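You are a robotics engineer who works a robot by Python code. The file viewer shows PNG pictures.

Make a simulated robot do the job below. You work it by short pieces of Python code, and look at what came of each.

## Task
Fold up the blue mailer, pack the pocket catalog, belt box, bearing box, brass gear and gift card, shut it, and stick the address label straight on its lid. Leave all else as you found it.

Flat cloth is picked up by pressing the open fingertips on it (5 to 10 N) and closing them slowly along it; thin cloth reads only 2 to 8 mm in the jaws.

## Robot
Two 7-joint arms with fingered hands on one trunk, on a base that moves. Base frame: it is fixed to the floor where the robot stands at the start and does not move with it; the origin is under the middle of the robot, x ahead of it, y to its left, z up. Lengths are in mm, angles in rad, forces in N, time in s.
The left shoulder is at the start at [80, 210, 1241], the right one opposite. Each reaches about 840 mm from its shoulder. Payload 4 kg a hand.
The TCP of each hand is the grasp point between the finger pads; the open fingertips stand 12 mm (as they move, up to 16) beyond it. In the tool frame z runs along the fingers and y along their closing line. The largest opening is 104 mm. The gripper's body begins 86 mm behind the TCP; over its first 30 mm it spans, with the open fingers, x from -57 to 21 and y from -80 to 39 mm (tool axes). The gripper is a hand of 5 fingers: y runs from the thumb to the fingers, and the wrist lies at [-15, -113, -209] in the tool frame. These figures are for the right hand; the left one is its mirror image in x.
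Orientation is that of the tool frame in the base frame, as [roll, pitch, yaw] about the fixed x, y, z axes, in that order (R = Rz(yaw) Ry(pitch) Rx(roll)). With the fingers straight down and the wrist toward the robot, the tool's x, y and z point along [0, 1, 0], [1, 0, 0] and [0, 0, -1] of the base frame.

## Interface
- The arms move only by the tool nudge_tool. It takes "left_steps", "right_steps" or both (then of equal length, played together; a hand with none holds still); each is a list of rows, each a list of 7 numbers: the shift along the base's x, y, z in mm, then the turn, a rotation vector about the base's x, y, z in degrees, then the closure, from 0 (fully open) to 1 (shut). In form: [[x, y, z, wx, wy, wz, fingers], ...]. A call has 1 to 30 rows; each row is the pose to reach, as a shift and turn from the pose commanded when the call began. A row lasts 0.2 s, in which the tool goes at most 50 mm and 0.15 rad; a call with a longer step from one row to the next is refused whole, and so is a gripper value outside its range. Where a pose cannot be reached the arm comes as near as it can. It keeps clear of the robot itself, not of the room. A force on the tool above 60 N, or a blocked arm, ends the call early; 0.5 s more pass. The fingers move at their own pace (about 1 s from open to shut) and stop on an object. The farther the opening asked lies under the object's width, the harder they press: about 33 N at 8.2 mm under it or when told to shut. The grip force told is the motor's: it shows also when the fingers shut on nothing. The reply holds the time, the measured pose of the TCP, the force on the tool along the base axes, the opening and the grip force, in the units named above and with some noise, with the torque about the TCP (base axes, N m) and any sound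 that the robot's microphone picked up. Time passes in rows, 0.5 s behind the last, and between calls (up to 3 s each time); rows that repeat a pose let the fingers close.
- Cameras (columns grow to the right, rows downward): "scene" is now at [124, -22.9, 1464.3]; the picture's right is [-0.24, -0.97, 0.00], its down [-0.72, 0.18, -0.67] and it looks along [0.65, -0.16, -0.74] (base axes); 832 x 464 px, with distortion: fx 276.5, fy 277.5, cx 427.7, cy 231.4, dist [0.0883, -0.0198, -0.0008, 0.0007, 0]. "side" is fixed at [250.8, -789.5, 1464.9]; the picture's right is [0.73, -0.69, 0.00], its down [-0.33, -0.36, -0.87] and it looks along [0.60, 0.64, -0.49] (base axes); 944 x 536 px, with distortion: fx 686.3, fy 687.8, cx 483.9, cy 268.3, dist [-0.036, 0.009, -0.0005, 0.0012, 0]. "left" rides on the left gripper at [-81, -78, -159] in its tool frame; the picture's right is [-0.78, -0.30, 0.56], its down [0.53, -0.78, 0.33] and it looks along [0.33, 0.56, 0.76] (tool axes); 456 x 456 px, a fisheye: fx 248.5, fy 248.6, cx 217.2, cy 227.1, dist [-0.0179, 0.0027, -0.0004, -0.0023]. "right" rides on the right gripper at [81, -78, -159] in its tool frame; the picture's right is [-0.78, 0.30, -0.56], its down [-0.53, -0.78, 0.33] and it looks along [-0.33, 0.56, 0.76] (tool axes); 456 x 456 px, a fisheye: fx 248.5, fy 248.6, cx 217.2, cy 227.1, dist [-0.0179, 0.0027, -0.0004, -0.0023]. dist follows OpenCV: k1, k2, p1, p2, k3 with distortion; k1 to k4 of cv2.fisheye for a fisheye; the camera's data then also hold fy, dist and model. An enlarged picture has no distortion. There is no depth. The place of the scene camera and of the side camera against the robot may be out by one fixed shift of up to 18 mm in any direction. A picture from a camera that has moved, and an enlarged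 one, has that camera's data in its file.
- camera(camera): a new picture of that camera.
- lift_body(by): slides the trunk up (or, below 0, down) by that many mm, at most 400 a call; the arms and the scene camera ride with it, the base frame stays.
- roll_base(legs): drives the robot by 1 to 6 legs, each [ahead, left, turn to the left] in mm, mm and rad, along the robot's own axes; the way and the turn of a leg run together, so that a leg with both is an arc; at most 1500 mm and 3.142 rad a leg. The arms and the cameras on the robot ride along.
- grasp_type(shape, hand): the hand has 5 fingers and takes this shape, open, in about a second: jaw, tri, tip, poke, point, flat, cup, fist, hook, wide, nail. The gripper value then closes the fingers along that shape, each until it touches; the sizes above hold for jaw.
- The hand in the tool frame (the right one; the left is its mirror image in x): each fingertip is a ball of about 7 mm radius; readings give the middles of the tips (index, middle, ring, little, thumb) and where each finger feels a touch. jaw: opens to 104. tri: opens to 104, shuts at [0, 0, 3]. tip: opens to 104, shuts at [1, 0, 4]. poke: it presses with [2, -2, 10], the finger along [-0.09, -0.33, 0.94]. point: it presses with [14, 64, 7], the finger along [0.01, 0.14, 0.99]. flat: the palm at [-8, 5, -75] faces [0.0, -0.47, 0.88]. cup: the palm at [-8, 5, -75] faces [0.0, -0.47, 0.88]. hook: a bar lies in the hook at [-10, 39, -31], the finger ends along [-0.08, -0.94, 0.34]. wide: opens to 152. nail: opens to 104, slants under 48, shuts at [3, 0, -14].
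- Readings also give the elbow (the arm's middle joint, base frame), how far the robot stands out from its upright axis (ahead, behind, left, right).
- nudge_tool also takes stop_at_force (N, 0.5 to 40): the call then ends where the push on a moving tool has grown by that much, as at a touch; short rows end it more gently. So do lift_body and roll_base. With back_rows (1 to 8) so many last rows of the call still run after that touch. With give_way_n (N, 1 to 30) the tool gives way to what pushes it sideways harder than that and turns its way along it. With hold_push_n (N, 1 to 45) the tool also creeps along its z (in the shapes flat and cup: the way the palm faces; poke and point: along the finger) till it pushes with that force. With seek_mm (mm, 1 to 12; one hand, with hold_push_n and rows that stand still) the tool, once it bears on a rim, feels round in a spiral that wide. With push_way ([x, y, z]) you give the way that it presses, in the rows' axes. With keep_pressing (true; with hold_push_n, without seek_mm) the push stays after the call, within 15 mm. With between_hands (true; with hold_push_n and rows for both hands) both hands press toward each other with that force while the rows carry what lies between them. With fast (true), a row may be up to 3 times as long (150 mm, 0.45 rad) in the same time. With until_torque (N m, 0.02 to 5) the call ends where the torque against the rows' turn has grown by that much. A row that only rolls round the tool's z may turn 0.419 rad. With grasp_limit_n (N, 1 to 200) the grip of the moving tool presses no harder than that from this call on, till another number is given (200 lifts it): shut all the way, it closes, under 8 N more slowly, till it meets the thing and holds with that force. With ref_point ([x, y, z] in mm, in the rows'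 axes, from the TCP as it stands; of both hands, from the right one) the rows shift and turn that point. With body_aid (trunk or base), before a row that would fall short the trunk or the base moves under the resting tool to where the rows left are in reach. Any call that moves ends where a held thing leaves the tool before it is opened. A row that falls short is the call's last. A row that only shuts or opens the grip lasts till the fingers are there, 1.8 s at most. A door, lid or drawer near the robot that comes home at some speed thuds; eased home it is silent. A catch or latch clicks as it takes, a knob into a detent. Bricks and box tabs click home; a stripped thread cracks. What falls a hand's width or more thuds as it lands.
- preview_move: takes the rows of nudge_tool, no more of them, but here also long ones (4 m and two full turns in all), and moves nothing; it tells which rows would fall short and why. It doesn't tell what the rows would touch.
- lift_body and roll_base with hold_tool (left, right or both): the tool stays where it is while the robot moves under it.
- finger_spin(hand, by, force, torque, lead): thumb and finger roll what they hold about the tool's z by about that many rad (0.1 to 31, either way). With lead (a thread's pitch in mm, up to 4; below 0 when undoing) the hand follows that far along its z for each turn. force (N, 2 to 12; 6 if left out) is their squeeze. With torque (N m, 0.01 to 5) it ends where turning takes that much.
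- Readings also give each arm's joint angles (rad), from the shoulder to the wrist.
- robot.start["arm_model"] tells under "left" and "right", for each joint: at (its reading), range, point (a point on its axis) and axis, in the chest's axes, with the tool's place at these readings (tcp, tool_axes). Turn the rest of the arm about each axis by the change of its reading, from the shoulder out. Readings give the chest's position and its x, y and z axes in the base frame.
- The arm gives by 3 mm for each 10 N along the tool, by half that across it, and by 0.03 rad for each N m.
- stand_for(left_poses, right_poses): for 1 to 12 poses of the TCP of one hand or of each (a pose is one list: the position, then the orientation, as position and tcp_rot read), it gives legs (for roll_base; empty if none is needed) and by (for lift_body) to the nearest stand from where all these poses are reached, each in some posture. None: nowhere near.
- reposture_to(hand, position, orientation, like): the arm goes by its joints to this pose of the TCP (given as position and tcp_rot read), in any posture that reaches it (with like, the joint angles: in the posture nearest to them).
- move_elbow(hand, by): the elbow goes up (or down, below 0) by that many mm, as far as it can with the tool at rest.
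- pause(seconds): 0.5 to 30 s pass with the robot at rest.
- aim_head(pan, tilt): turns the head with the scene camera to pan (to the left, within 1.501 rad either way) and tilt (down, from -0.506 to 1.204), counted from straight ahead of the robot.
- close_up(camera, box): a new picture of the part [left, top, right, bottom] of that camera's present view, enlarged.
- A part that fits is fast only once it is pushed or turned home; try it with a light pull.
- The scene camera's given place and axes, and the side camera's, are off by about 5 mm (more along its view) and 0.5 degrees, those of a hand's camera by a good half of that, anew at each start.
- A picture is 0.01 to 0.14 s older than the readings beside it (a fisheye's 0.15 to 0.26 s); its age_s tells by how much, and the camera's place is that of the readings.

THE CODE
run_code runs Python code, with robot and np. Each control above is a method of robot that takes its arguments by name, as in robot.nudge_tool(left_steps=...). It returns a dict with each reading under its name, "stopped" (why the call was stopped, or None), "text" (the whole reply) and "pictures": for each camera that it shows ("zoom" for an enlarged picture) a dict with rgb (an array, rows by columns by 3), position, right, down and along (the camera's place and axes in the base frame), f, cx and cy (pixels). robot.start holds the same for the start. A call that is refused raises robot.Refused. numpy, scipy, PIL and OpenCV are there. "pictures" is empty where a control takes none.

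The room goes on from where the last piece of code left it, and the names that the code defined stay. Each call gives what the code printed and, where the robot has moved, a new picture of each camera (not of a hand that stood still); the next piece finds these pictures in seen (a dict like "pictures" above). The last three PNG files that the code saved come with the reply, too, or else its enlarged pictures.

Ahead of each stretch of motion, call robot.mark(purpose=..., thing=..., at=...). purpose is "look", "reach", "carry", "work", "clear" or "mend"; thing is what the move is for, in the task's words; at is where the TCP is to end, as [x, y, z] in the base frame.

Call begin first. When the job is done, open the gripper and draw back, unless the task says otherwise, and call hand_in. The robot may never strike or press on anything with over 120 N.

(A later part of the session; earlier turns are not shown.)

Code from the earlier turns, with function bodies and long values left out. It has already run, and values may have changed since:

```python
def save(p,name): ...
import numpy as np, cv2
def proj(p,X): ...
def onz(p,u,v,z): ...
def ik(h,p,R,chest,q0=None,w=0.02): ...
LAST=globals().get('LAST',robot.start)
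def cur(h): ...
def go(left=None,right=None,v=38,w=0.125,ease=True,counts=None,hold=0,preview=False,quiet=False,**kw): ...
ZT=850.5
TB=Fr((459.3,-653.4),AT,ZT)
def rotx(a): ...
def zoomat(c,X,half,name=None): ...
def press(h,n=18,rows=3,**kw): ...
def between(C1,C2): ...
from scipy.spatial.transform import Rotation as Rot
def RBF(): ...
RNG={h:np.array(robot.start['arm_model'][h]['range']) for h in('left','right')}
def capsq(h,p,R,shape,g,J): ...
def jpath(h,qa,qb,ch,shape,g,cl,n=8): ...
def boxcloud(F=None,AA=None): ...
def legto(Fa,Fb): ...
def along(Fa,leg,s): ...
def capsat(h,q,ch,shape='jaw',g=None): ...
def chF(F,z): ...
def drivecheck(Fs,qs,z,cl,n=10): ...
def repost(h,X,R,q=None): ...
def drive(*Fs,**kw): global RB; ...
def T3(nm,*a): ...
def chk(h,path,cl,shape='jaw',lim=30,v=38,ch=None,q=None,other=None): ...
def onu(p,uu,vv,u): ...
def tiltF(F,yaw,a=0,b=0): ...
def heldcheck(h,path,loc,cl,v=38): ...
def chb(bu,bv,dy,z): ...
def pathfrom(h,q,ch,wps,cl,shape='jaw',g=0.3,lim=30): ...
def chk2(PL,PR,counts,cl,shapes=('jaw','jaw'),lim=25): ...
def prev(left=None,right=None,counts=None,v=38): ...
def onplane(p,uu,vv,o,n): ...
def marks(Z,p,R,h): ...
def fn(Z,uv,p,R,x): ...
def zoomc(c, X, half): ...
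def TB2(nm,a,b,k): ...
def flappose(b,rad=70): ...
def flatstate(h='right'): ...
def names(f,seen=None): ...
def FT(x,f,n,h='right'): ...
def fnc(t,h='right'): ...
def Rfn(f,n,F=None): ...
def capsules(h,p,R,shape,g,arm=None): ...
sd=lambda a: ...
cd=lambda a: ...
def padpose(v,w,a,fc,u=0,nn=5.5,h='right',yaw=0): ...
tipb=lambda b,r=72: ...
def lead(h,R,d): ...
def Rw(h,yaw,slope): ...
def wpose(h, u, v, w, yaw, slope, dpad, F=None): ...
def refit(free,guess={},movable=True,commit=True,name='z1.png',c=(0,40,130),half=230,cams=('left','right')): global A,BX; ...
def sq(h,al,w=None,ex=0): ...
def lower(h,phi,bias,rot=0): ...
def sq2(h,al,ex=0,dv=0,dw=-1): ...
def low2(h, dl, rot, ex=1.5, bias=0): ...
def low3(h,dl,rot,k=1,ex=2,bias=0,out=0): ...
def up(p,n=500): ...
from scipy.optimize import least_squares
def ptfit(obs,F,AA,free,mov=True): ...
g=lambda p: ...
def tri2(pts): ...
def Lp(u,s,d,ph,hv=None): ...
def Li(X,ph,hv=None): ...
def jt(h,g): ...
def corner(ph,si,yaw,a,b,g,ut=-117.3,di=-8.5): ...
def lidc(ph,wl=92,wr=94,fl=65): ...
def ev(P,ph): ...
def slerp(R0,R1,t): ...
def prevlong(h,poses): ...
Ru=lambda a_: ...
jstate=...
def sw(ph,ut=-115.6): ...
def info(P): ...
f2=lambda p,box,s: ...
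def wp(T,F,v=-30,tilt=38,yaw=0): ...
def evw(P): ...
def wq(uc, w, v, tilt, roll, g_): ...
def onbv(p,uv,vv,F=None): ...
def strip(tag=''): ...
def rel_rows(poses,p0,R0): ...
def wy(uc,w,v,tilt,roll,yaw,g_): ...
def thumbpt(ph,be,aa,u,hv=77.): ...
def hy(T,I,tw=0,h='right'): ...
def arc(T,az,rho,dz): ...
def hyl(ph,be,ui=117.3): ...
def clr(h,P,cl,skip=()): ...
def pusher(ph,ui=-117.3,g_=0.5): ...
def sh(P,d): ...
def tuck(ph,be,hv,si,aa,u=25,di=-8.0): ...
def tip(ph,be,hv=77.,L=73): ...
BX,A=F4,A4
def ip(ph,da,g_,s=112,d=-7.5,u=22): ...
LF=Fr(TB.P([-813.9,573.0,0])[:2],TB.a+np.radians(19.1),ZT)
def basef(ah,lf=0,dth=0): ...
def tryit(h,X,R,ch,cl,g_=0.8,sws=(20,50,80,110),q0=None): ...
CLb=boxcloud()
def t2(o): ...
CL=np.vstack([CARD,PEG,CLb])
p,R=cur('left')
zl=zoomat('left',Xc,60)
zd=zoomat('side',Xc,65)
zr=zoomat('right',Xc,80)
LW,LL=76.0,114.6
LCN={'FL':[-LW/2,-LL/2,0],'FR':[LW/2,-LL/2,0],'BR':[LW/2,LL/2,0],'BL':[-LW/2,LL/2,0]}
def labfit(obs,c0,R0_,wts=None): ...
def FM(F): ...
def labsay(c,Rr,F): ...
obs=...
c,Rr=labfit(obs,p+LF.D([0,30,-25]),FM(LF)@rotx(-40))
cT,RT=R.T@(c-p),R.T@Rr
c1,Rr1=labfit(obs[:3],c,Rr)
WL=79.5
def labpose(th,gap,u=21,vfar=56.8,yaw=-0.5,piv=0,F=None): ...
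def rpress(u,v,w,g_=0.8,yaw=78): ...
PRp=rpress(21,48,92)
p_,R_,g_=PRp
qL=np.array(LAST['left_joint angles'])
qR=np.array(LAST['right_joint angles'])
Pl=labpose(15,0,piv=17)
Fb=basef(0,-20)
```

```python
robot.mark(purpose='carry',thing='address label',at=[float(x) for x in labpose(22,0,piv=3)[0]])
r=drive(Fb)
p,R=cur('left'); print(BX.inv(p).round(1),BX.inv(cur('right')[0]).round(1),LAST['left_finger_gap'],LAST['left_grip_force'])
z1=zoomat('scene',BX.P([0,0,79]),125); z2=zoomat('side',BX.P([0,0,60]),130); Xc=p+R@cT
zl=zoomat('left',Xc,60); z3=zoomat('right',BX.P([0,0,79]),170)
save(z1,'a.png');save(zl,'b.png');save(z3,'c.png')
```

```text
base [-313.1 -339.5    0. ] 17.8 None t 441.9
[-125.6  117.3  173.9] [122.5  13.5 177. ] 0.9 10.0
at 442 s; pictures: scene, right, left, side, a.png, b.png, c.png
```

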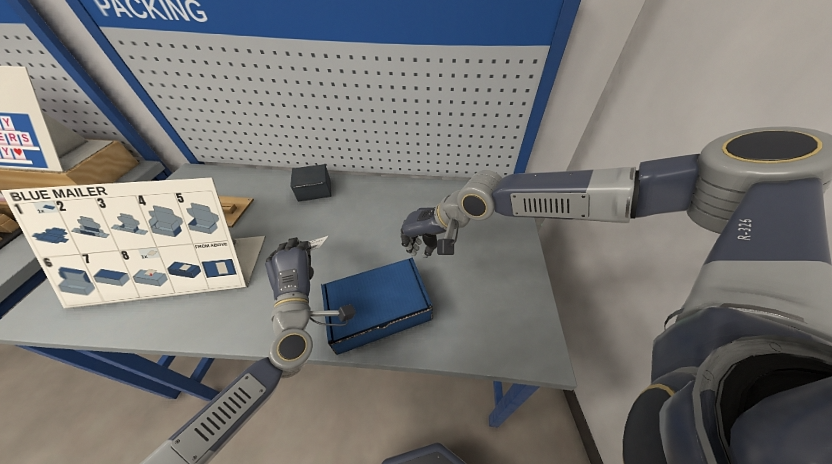

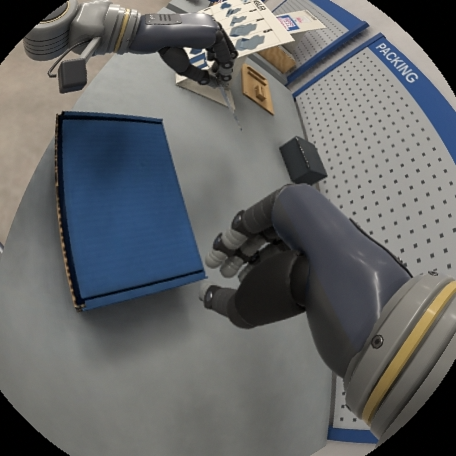

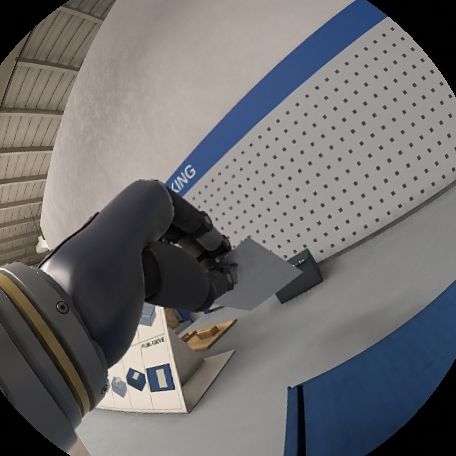

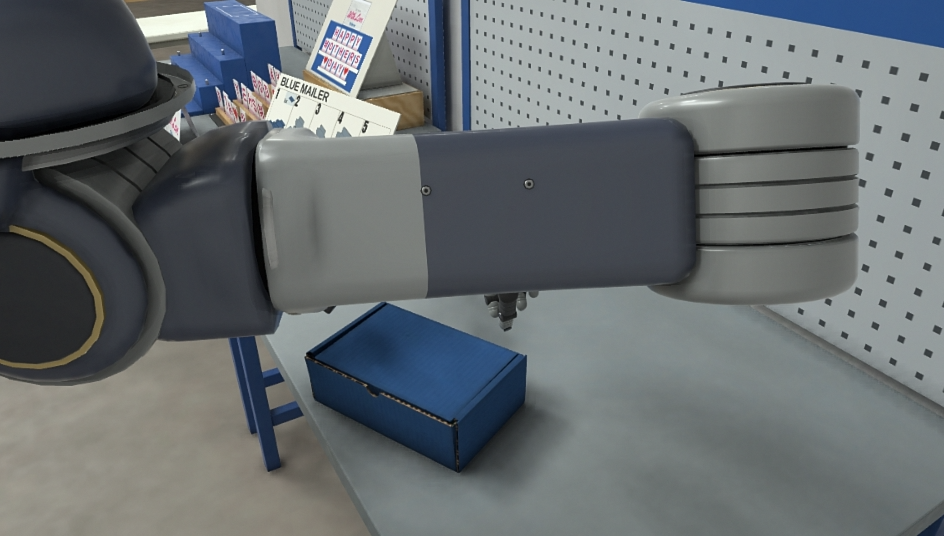

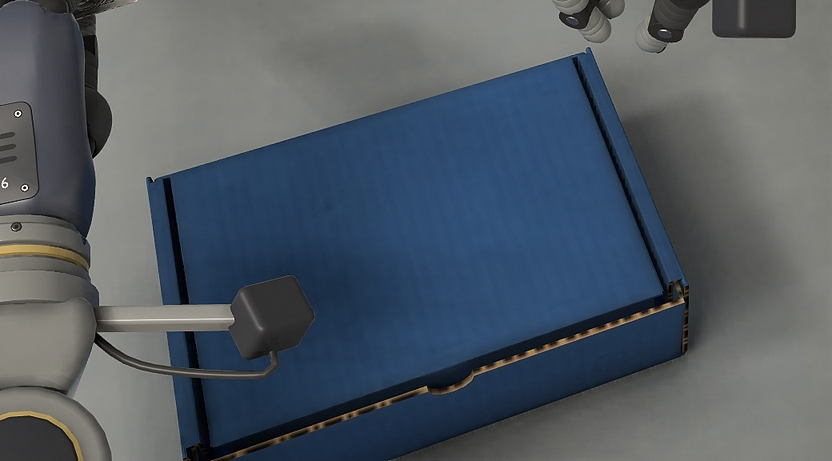

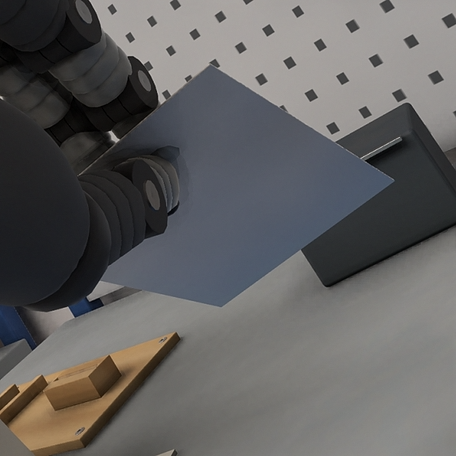

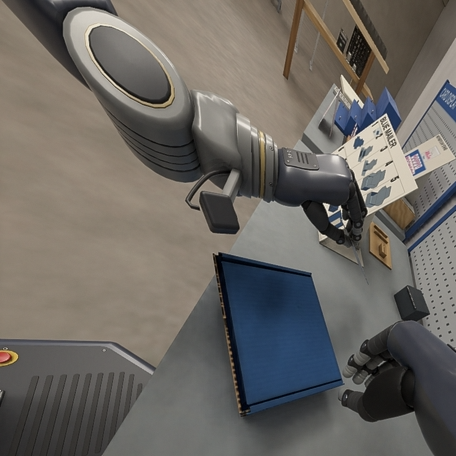

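```python
for k,uv in {'BL':(169,178),'BR':(571,57),'FR':(665,292),'FL':(210,449)}.items(): print(k,BX.inv(onz(z1,*uv,ZT+WL)).round(1))
c1,Rr1=labfit([(zl,'FR',(211,64)),(zl,'BR',(394,181)),(zl,'BL',(221,306))],p+R@cT,R@RT); labsay(c1,Rr1,LF); print('TCP in label',(Rr1.T@(p-c1)).round(1))
zs=zoomat('scene',Xc,60); zr=zoomat('right',Xc,70)
save(zs,'a.png');save(zr,'b.png'); print(LAST.get('left_touch'),LAST['left_fingertips'])
```

```text
BL [-111.7   76.3   79.5]
BR [110.8  76.5  79.5]
FR [109.8 -76.8  79.5]
FL [-112.1  -76.    79.5]
res [[0.0, 0.0], [-0.0, -0.0], [-0.0, -0.0]]
centre [  34.5 -387.7  148.9] yaw,pitch,roll [ -3.8 -34.3  -9.5] {'FL': [-6.2, -436.0, 176.0], 'FR': [69.0, -433.9, 186.4], 'BR': [75.3, -339.5, 121.8], 'BL': [0.0, -341.5, 111.4]}
TCP in label [  1.6 -45.4  -1. ]
[[-7.2, 1.2, 3.2], [9.4, -0.4, 2.3], [25.7, -3.1, -1.0], None, [0.5, -0.8, 2.5]] [[-6.1, 6.4, 3.6], [10.3, 4.9, 3.1], [27.3, 3.2, -0.4], [41.9, 4.6, -12.0], [0.2, -4.4, 2.6]]
at 442 s; pictures: a.png, b.png
```

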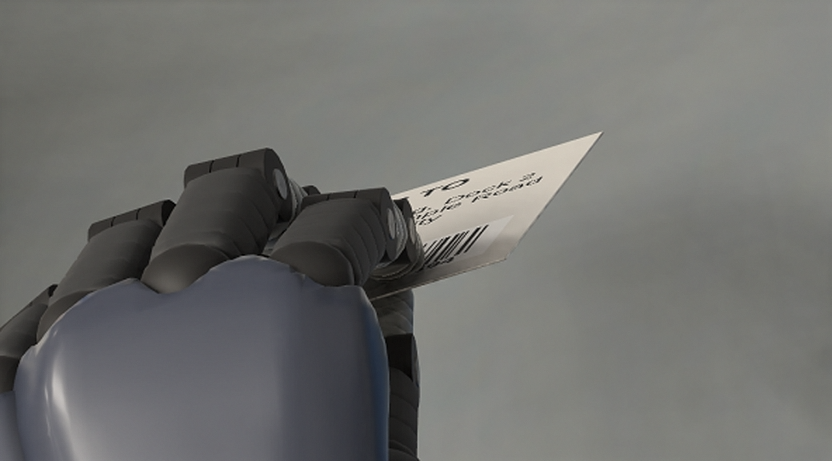

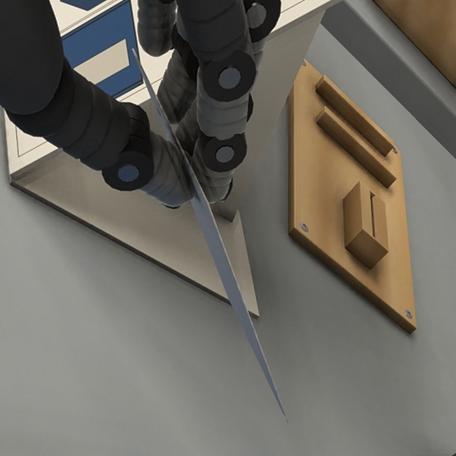

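```python
c,Rr=labfit([(zl,'FR',(211,64)),(zl,'BR',(394,181)),(zl,'BL',(221,306)),(zs,'BR',(603,131)),(zs,'FR',(505,261)),(zr,'BR',(288,423)),(zr,'FL',(131,46))],c1,Rr1); labsay(c,Rr,LF)
cT,RT=R.T@(c-p),R.T@Rr; print('TCP in label',(Rr.T@(p-c)).round(1))
Ph=labpose(24,10,u=19.5,vfar=57,yaw=0)
PL=[(BX.P([-30,10,160]),slerp(R,Ph[1],0.6),1.0),Ph]
pr_,Rr0=cur('right'); Prh=rpress(45,62,150)
PR=[(pr_*0.5+Prh[0]*0.5,slerp(Rr0,Prh[1],0.5),0.85),Prh]
print(BX.inv(Ph[0]).round(1))
print(chk2(PL,PR,[5,5],CL,lim=15))
t=prev(left=PL,right=PR,counts=[5,5]); print(t[:100])
```

```text
res [[-3.2, 0.2], [-2.0, -0.5], [-1.5, -0.2], [1.7, 0.4], [0.6, -0.6], [-1.4, 0.2], [0.1, 2.1]]
centre [  32.7 -388.4  150.1] yaw,pitch,roll [ -4.7 -34.3 -10.1] {'FL': [-8.8, -436.2, 176.9], 'FR': [66.4, -434.9, 187.9], 'BR': [74.2, -340.6, 123.3], 'BL': [-1.0, -341.9, 112.4]}
TCP in label [  3.8 -44.   -1.9]
[ 23.3 -36.3 128.9]
rows 11 between (56, 'indextip', 'index') {'left': (25, 'thumb'), 'right': (59, 'middletip')} {'left': ([0.23, 0.1, -1.4, 1.19, 1.26, 1.36, -1.26], [-572.0, -311.0, 181.0]), 'right': ([0.37, 1.15, -1.3, 1.03, 1.6, -1.17, -0.99], [-109.0, 76.0, 351.0])}
(56, 25)
every row is in reach
left fingertips at the last pose, as now bent (base frame): [[658.0, -246.0, 9
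at 442 s; pictures: scene, side
```

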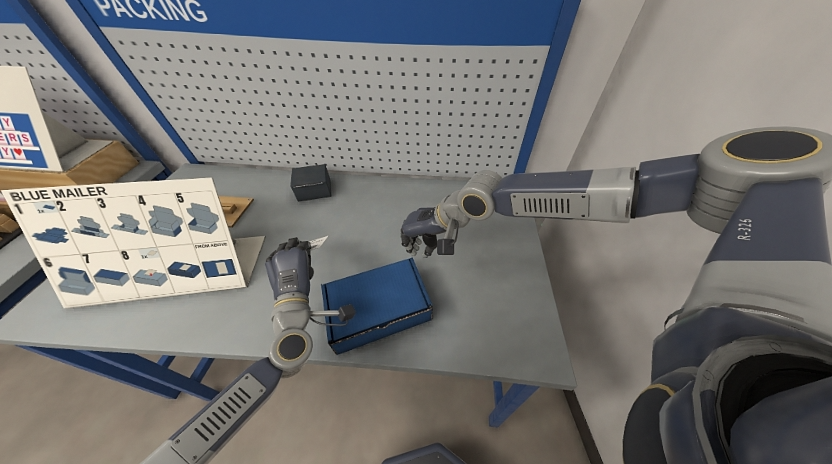

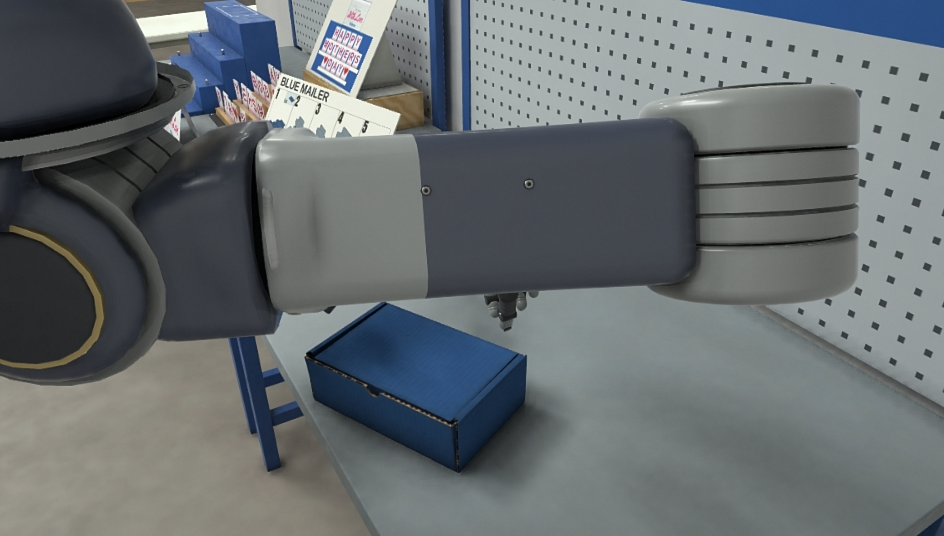

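```python
r=go(left=PL,right=PR,counts=[5,5],hold=1)
p,R=cur('left'); Xc=p+R@cT; labsay(Xc,R@RT,BX)
z1=zoomat('scene',BX.P([0,0,79]),125); zl=zoomat('left',BX.P([20,20,95]),90); z3=zoomat('right',BX.P([15,0,85]),110); z2=zoomat('side',BX.P([0,0,80]),110)
save(z1,'a.png');save(zl,'b.png');save(z3,'c.png')
```

```text
t 444.7 stopped: None
  left tcp [ 25.  -35.1 129. ] F [-0.6  0.4  0.5] T [-0.01, 0.02, 0.01] gap 0.1 grip 9.8 q [0.94, -0.07, -1.87, 1.19, 0.99, 1.22, -1.18]
  right tcp [ 44.   63.4 150.8] F [-0.2  0.   0.2] T [0.02, -0.0, -0.03] gap 20.3 grip 0.0 q [0.39, 1.35, -1.67, 1.04, 1.98, -0.96, -1.04]
   | left_touch: [[-6.0, 1.2, 3.3], [9.6, -1.2, 2.2], [26.0, -2.8, -1.6], -, [0.1, -0.9, 3.3]]
   | left joints allow a turn about the tool's z of: [1.745, -4.014]
   | right joints allow a turn about the tool's z of: [0.524, -0.873]
centre [ 21.5   5.9 112.9] yaw,pitch,roll [ -0.3 -24.   -0.2] {'FL': [-16.8, -46.3, 136.0], 'FR': [59.2, -46.7, 136.3], 'BR': [59.8, 58.0, 89.7], 'BL': [-16.2, 58.4, 89.4]}
at 445 s; pictures: scene, right, left, side, a.png, b.png, c.png
```

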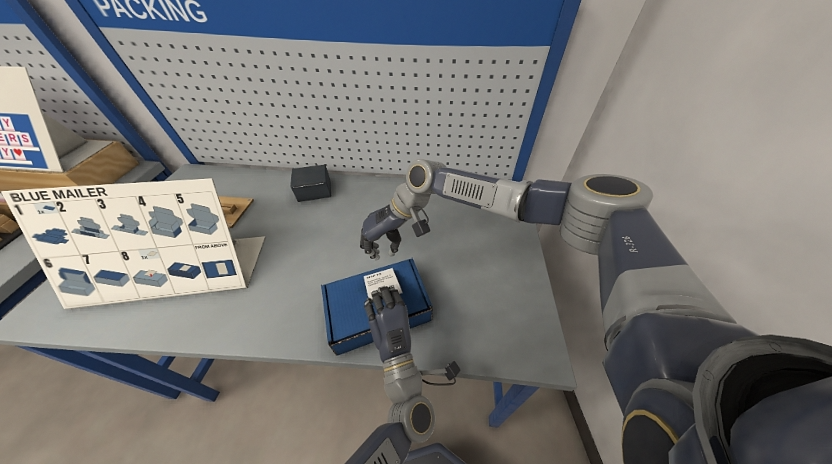

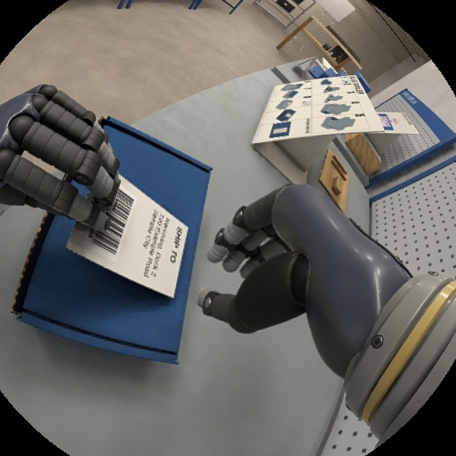

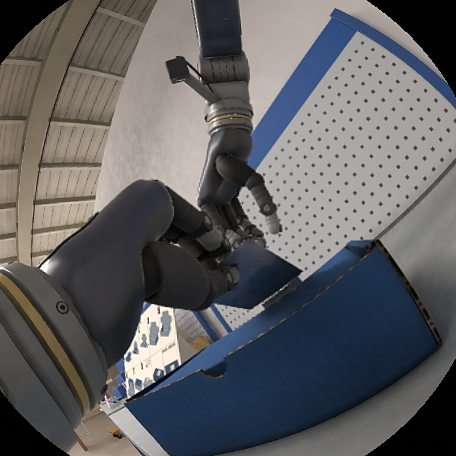

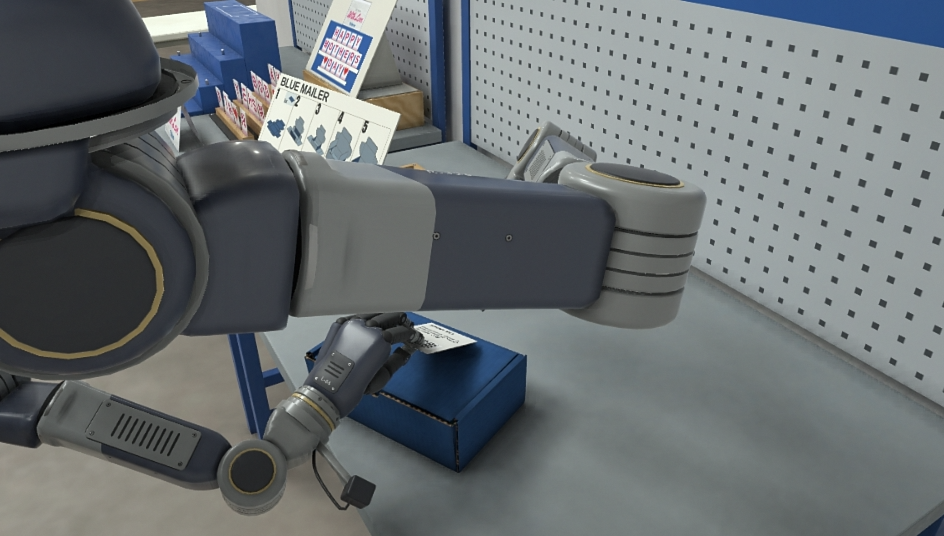

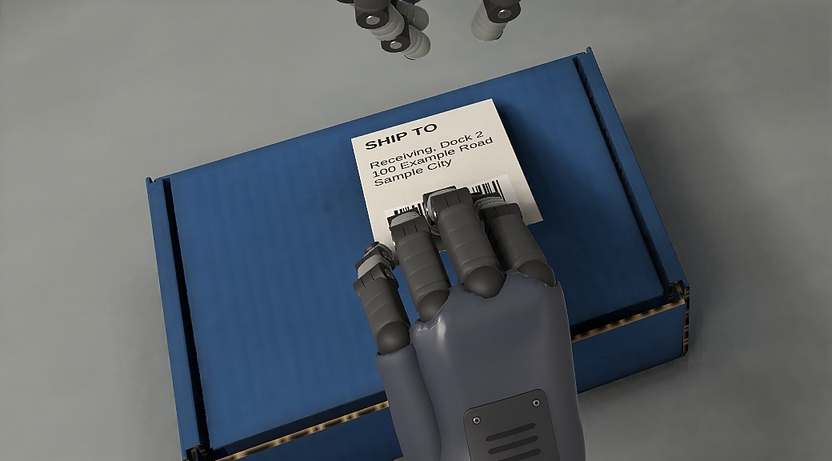

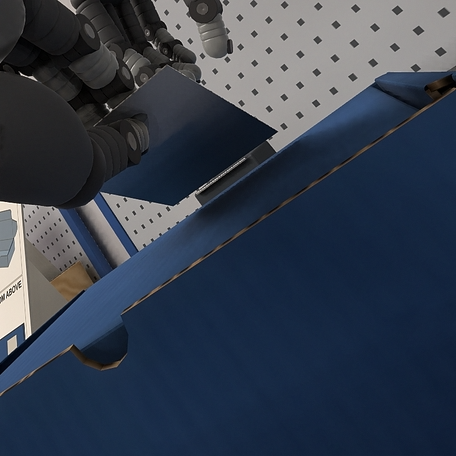

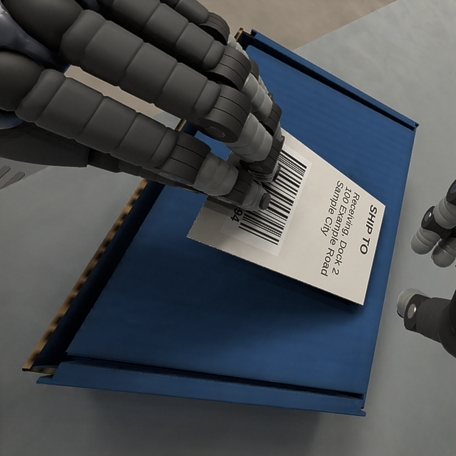

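```python
obs=[(z1,'BL',(351,138)),(z1,'BR',(492,98)),(z1,'FR',(543,220)),(z3,'FR',(186,236)),(z3,'BR',(362,304)),(z3,'BL',(386,205)),(zl,'FR',(168,65)),(zl,'BR',(278,131)),(zl,'BL',(172,205))]
c,Rr=labfit(obs,Xc,R@RT); labsay(c,Rr,BX)
c2,Rr2=labfit(obs[:6],Xc,R@RT); labsay(c2,Rr2,BX)
for k,o in {'BL':[(z1,(169,178)),(z3,(414,128))],'BR':[(z1,(571,57)),(z3,(365,396))],'FR':[(z1,(665,292)),(z3,(65,353))]}.items(): print(k,BX.inv(t2(o)).round(1),[BX.inv(onz(p_,*uv,ZT+WL)).round(1)[:2].tolist() for p_,uv in o])
print('lid edge in left cam',[np.array(proj(zl,BX.P([u,76,WL]))).ravel()[:2].round().tolist() for u in (-60,0,60,110)])
```

```text
res [[0.6, -1.6], [-0.2, -0.8], [0.1, -0.7], [-0.1, 1.1], [-0.8, 0.6], [-1.7, 1.4], [-1.5, 1.6], [-1.9, 1.2], [-1.5, 0.3]]
centre [ 22.    6.7 112.2] yaw,pitch,roll [ -0.3 -22.5   1.4] {'FL': [-16.3, -45.7, 135.0], 'FR': [59.7, -46.8, 133.2], 'BR': [60.3, 59.1, 89.4], 'BL': [-15.7, 60.2, 91.2]}
res [[-0.2, -1.4], [-0.9, -0.5], [-0.4, -0.1], [-0.2, 0.3], [-0.8, -0.3], [-1.5, 0.5]]
centre [ 21.3   6.4 112.2] yaw,pitch,roll [ -0.2 -22.3   1.6] {'FL': [-16.9, -46.0, 134.9], 'FR': [59.0, -47.2, 133.0], 'BR': [59.5, 58.9, 89.5], 'BL': [-16.5, 60.0, 91.5]}
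BL [-111.7   76.1   82.4] [[-111.7, 76.2], [-115.9, 79.3]]
BR [113.8  87.6  63.1] [[110.5, 76.2], [113.5, 79.4]]
FR [110.7 -74.2  74.3] [[109.6, -76.6], [110.8, -73.4]]
lid edge in left cam [[137.0, 252.0], [208.0, 202.0], [289.0, 144.0], [365.0, 90.0]]
at 445 s; pictures: none, as the robot has not moved
```

```python
cm=(c+c2)/2; cT,RT=R.T@(cm-p),R.T@Rr
Pl=labpose(20.5,-1.5,u=19.5,vfar=57,yaw=-0.1,piv=3)
print(BX.inv(Pl[0]).round(1),clr('left',Pl,CLb))
Prh=rpress(21,52,116)
r=go(left=[Pl],right=[Prh],counts=[5],hold=1)
p,R=cur('left'); Xc=p+R@cT; labsay(Xc,R@RT,BX)
z1=zoomat('scene',BX.P([20,20,79]),70); zl=zoomat('left',BX.P([20,20,90]),70); z3=zoomat('right',BX.P([15,0,85]),100)
save(z1,'a.png');save(zl,'b.png');save(z3,'c.png')
```

```text
[ 23.  -38.9 113.5] (1.0, [(10, 'thumb'), (12, 'thumbtip'), (19, 'thumbbase')], [7.0, -274.0, 82.0])
t 447.1 stopped: None
  left tcp [ 22.1 -40.1 113.4] F [-1.   0.4  0.3] T [-0.01, 0.0, -0.02] gap 0.1 grip 10.2 q [0.94, -0.1, -1.85, 1.14, 0.98, 1.24, -1.13]
  right tcp [ 21.4  52.2 117.6] F [-0.8  0.3 -0.1] T [0.01, -0.0, -0.02] gap 20.3 grip 0.2 q [0.34, 1.3, -1.73, 1.04, 1.96, -0.88, -1.01]
   | left_touch: [[-7.2, 0.2, 3.1], [9.8, -0.8, 3.1], [25.3, -2.9, -0.2], -, [-0.4, -1.3, 2.3]]
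   | left joints allow a turn about the tool's z of: [1.745, -3.84]
   | right joints allow a turn about the tool's z of: [0.349, -0.873]
centre [18.3  1.2 95.8] yaw,pitch,roll [  0.3 -23.5   0.2] {'FL': [-19.5, -51.4, 118.8], 'FR': [56.5, -51.2, 118.5], 'BR': [56.0, 53.9, 72.9], 'BL': [-20.0, 53.7, 73.1]}
at 447 s; pictures: scene, right, left, side, a.png, b.png, c.png
```

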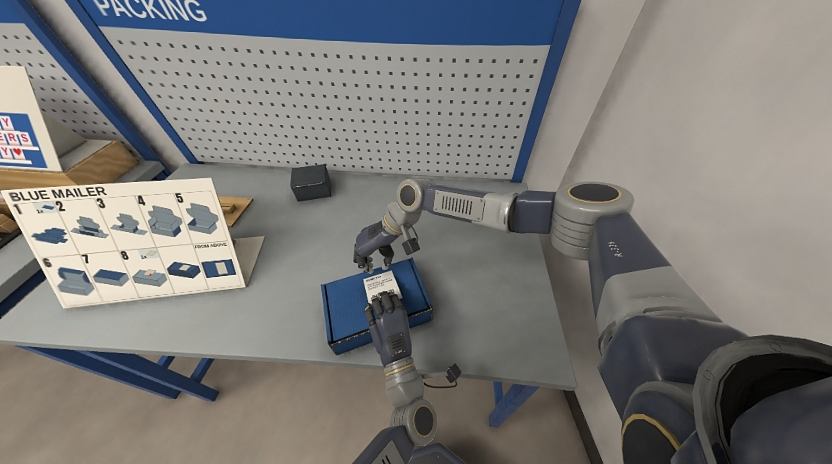

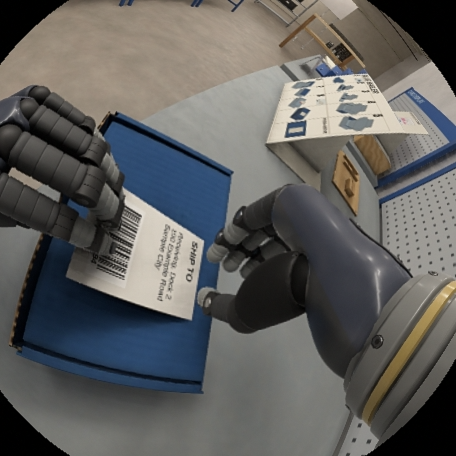

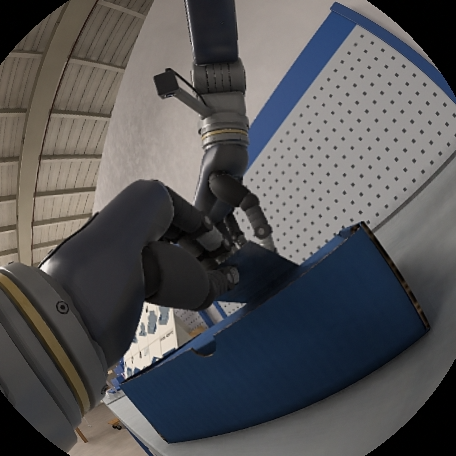

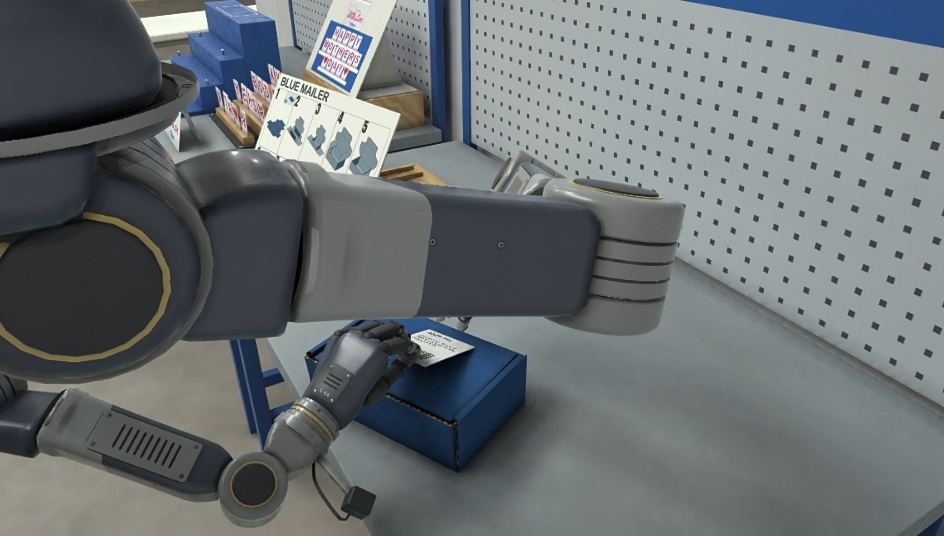

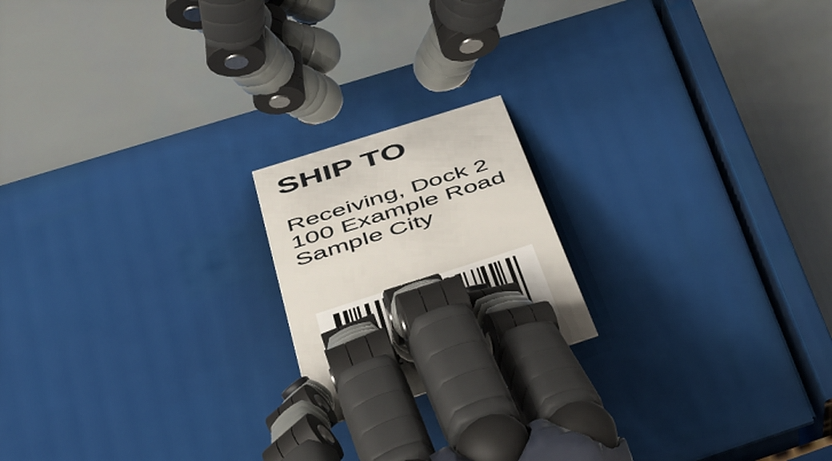

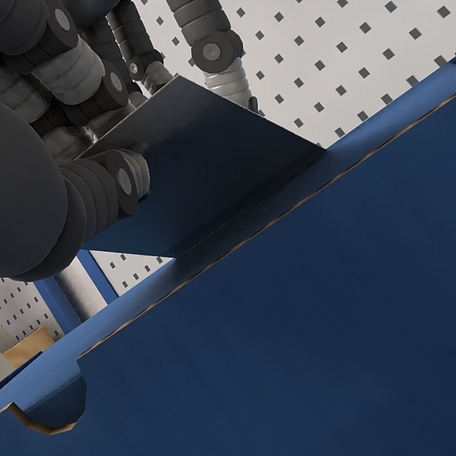

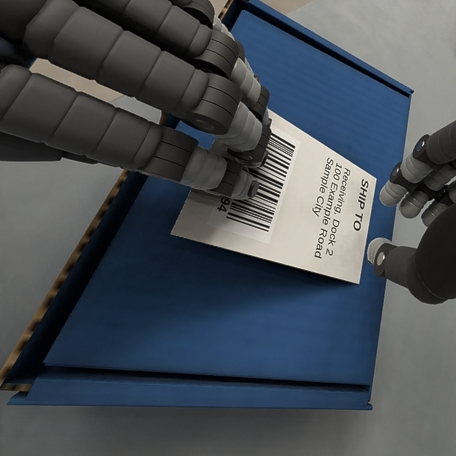

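```python
def onl(p_,uv): return BX.inv(onz(p_,*uv,ZT+WL))
a_,b_=onl(z1,(252,172)),onl(z1,(501,95)); print('far edge scene',a_.round(1),b_.round(1),np.degrees(np.arctan2(*(b_-a_)[1::-1])).round(2))
a_,b_=onl(z1,(0,186)),onl(z1,(625,0)); print('lid edge scene',a_.round(1),b_.round(1),np.degrees(np.arctan2(*(b_-a_)[1::-1])).round(2))
a_,b_=onl(z3,(376,177)),onl(z3,(360,284)); print('far edge right',a_.round(1),b_.round(1),np.degrees(np.arctan2(*(b_-a_)[1::-1])).round(2))
a_,b_=onl(z3,(411,97)),onl(z3,(371,386)); print('lid edge right',a_.round(1),b_.round(1),np.degrees(np.arctan2(*(b_-a_)[1::-1])).round(2))
obs=[(z1,'BL',(252,172)),(z1,'BR',(501,95)),(z1,'FR',(598,335)),(z3,'FR',(170,234)),(z3,'BR',(360,284)),(z3,'BL',(376,177)),(zl,'FR',(178,73)),(zl,'BR',(328,149)),(zl,'BL',(174,258))]
c,Rr=labfit(obs,Xc,R@RT); labsay(c,Rr,BX)
jstate('right');jstate('left')
```

```text
far edge scene [-20.   56.4  79.5] [56.8 56.7 79.5] 0.2
lid edge scene [-90.8  78.   79.5] [103.   77.4  79.5] -0.17
far edge right [-22.5  58.4  79.5] [56.5 60.1 79.5] 1.23
lid edge right [-116.6   81.1   79.5] [112.1  79.2  79.5] -0.47
res [[0.5, -0.8], [-0.3, -0.7], [0.4, -0.6], [0.5, 0.5], [-2.4, -0.4], [-1.6, 2.4], [-0.6, 1.4], [-2.2, 0.4], [-0.7, -0.3]]
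centre [19.  3. 98.] yaw,pitch,roll [  0.3 -18.7  -0. ] {'FL': [-18.7, -51.5, 116.3], 'FR': [57.3, -51.0, 116.3], 'BR': [56.6, 57.6, 79.6], 'BL': [-19.4, 57.1, 79.6]}
right tips [[4.0, 49.6, 113.7], [5.8, 66.4, 113.8], [9.3, 82.4, 116.6], [10.8, 97.3, 129.8], [39.2, 48.5, 114.6]]
left tips [[28.8, -35.8, 116.7], [11.6, -36.1, 117.3], [-4.6, -39.8, 119.8], [-17.8, -50.8, 126.4], [22.2, -39.7, 107.4]]
  touch [[29.1, -37.0, 111.7], [12.1, -37.6, 112.7], [-3.3, -41.7, 113.8], None, [22.2, -38.4, 111.3]]
at 447 s; pictures: none, as the robot has not moved
```

```python
robot.mark(purpose='work',thing='address label',at=[float(x) for x in BX.P([19,51,92])])
r=go(right=[rpress(19,51,95)],counts=[3])
r=press('right',4,rows=5); print(r['stopped'],[l for l in r['text'].split('\n') if 'sound' in l or 'force' in l or 'push' in l])
jstate('right');jstate('left')
z1=zoomat('scene',BX.P([20,20,79]),70); zl=zoomat('left',BX.P([20,20,90]),70); z3=zoomat('right',BX.P([15,0,85]),100)
save(z1,'a.png');save(zl,'b.png');save(z3,'c.png')
```

```text
t 448.3 stopped: None
  left tcp [ 22.3 -40.  113.7] F [-0.4 -0.7 -0.2] T [-0.02, -0.05, 0.02] gap 0.1 grip 10.2 q [0.95, -0.1, -1.85, 1.14, 0.97, 1.24, -1.13]
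  right tcp [19.5 51.5 96.3] F [0.4 1.  4.3] T [-0.03, -0.02, 0.02] gap 20.8 grip 0.1 q [0.33, 1.25, -1.71, 1.0, 1.95, -0.87, -1.06]
   | left_touch: [[-6.3, 0.1, 3.4], [10.5, -1.0, 3.0], [26.5, -2.8, -0.4], -, [-0.2, -0.7, 1.9]]
   | right_touch: [-, -, -, -, [2.9, -20.8, 11.7]]
   | right joints allow a turn about the tool's z of: [0.349, -0.873]
None ['left_wrist_force: [-0.3, -0.2, 0.3]', 'left_mean force: [-0.21, 0.18, -0.16]', 'left_grip_force: 9.8', 'right_wrist_force: [0.4, 0.6, 2.5]', 'right_mean force: [0.64, 0.28, 3.86]', 'right_grip_force: 0.0']
right tips [[0.6, 49.5, 92.1], [2.3, 66.3, 92.3], [5.7, 82.3, 95.1], [7.2, 97.2, 108.3], [35.9, 48.6, 92.8]]
  touch [None, None, None, None, [38.5, 45.2, 84.3]]
left tips [[29.1, -35.7, 117.0], [11.9, -36.0, 117.6], [-3.8, -39.0, 119.3], [-17.5, -50.8, 126.7], [22.5, -39.7, 107.7]]
  touch [[28.4, -36.8, 111.3], [12.1, -37.6, 112.3], [-4.1, -41.0, 113.4], None, [22.1, -37.8, 112.3]]
at 450 s; pictures: scene, right, side, a.png, b.png, c.png
```

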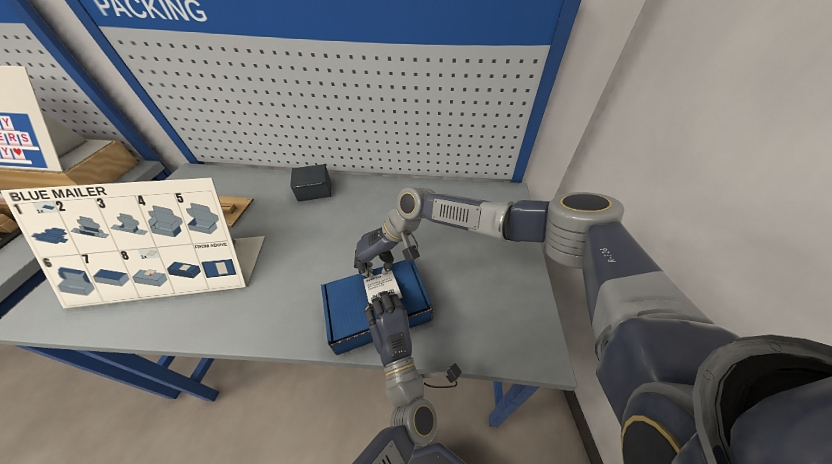

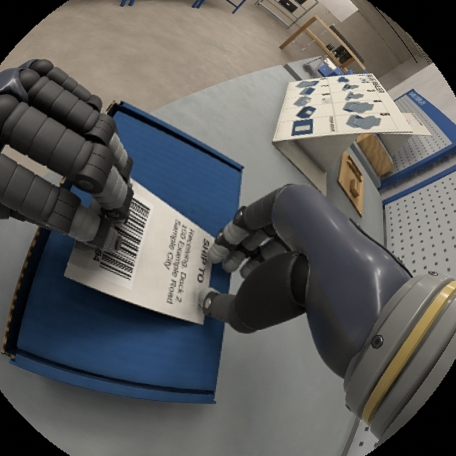

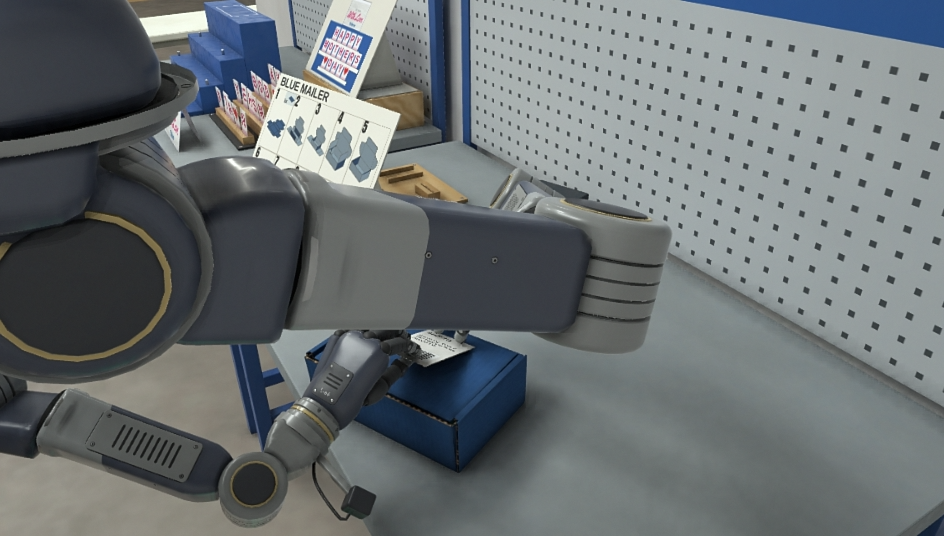

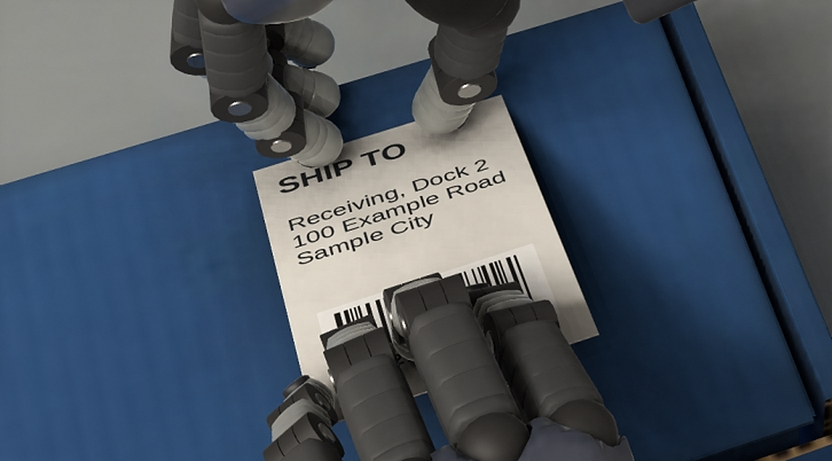

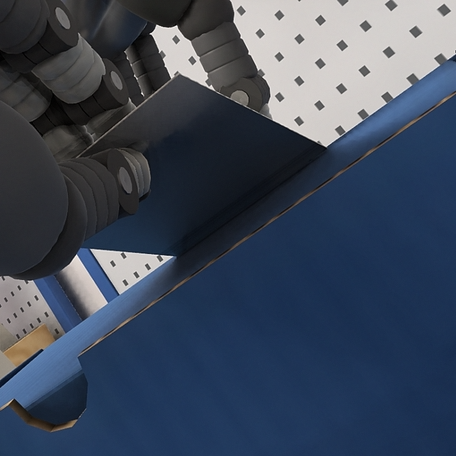

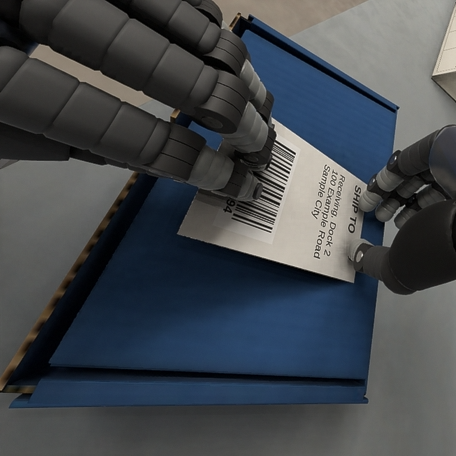

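```python
p,R=cur('left')
path=[(p+BX.D([0,0,1.5]),R,0.87),(p+BX.D([0,-8,2]),R,0.87),(p+BX.D([0,-32,3]),R,0.87),(p+BX.D([-10,-75,20]),R,0.87)]
for P in path: print(clr('left',P,CLb))
t=prev(left=path,counts=[2,2,5,3]); print(t[:60])
robot.mark(purpose='clear',thing='address label',at=[float(x) for x in path[-1][0]])
r=go(left=path,counts=[2,2,5,3]); print([l for l in r['text'].split('\n') if 'sound' in l or 'push' in l])
jstate('right')
z1=zoomat('scene',BX.P([10,0,79]),100); zl=zoomat('left',BX.P([20,0,85]),70); z3=zoomat('right',BX.P([15,0,85]),100)
save(z1,'a.png');save(zl,'b.png');save(z3,'c.png')
```

```text
(0.87, [(7, 'thumb'), (10, 'thumbtip'), (20, 'thumbbase')], [8.0, -276.0, 84.0])
(0.87, [(8, 'thumb'), (10, 'thumbtip'), (26, 'thumbbase')], [8.0, -284.0, 85.0])
(0.87, [(12, 'thumb'), (14, 'thumbtip'), (41, 'indextip')], [8.0, -308.0, 86.0])
(0.87, [(48, 'thumbtip'), (55, 'thumb'), (63, 'indextip')], [-2.0, -351.0, 103.0])
every row is in reach
left fingertips at the last pose, as n
t 453.4 stopped: None
  left tcp [  10.2 -116.2  134.5] F [-1.2  0.3 -0.2] T [-0.02, 0.01, 0.01] gap 10.3 grip 0.2 q [0.65, 0.17, -2.18, 1.32, 1.45, 1.68, -1.37]
  right tcp [19.3 51.1 92.4] F [-0.6 -0.4  4.5] T [0.02, -0.05, 0.04] gap 20.9 grip 0.1 q [0.32, 1.24, -1.71, 0.98, 1.95, -0.87, -1.07]
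   | right_still pressing with: 4
   | right_touch: [[10.1, 18.1, 12.0], [-15.0, 15.1, 11.7], -, -, [4.6, -22.0, 12.7]]
   | left joints allow a turn about the tool's z of: [1.745, -2.094]
[]
right tips [[1.9, 48.3, 88.6], [4.8, 65.5, 88.3], [6.9, 81.2, 91.5], [8.4, 96.1, 104.6], [38.4, 47.8, 88.9]]
  touch [[-0.5, 44.8, 80.4], [7.5, 68.8, 80.7], None, None, [39.9, 42.1, 79.7]]
at 453 s; pictures: scene, right, left, side, a.png, b.png, c.png
```

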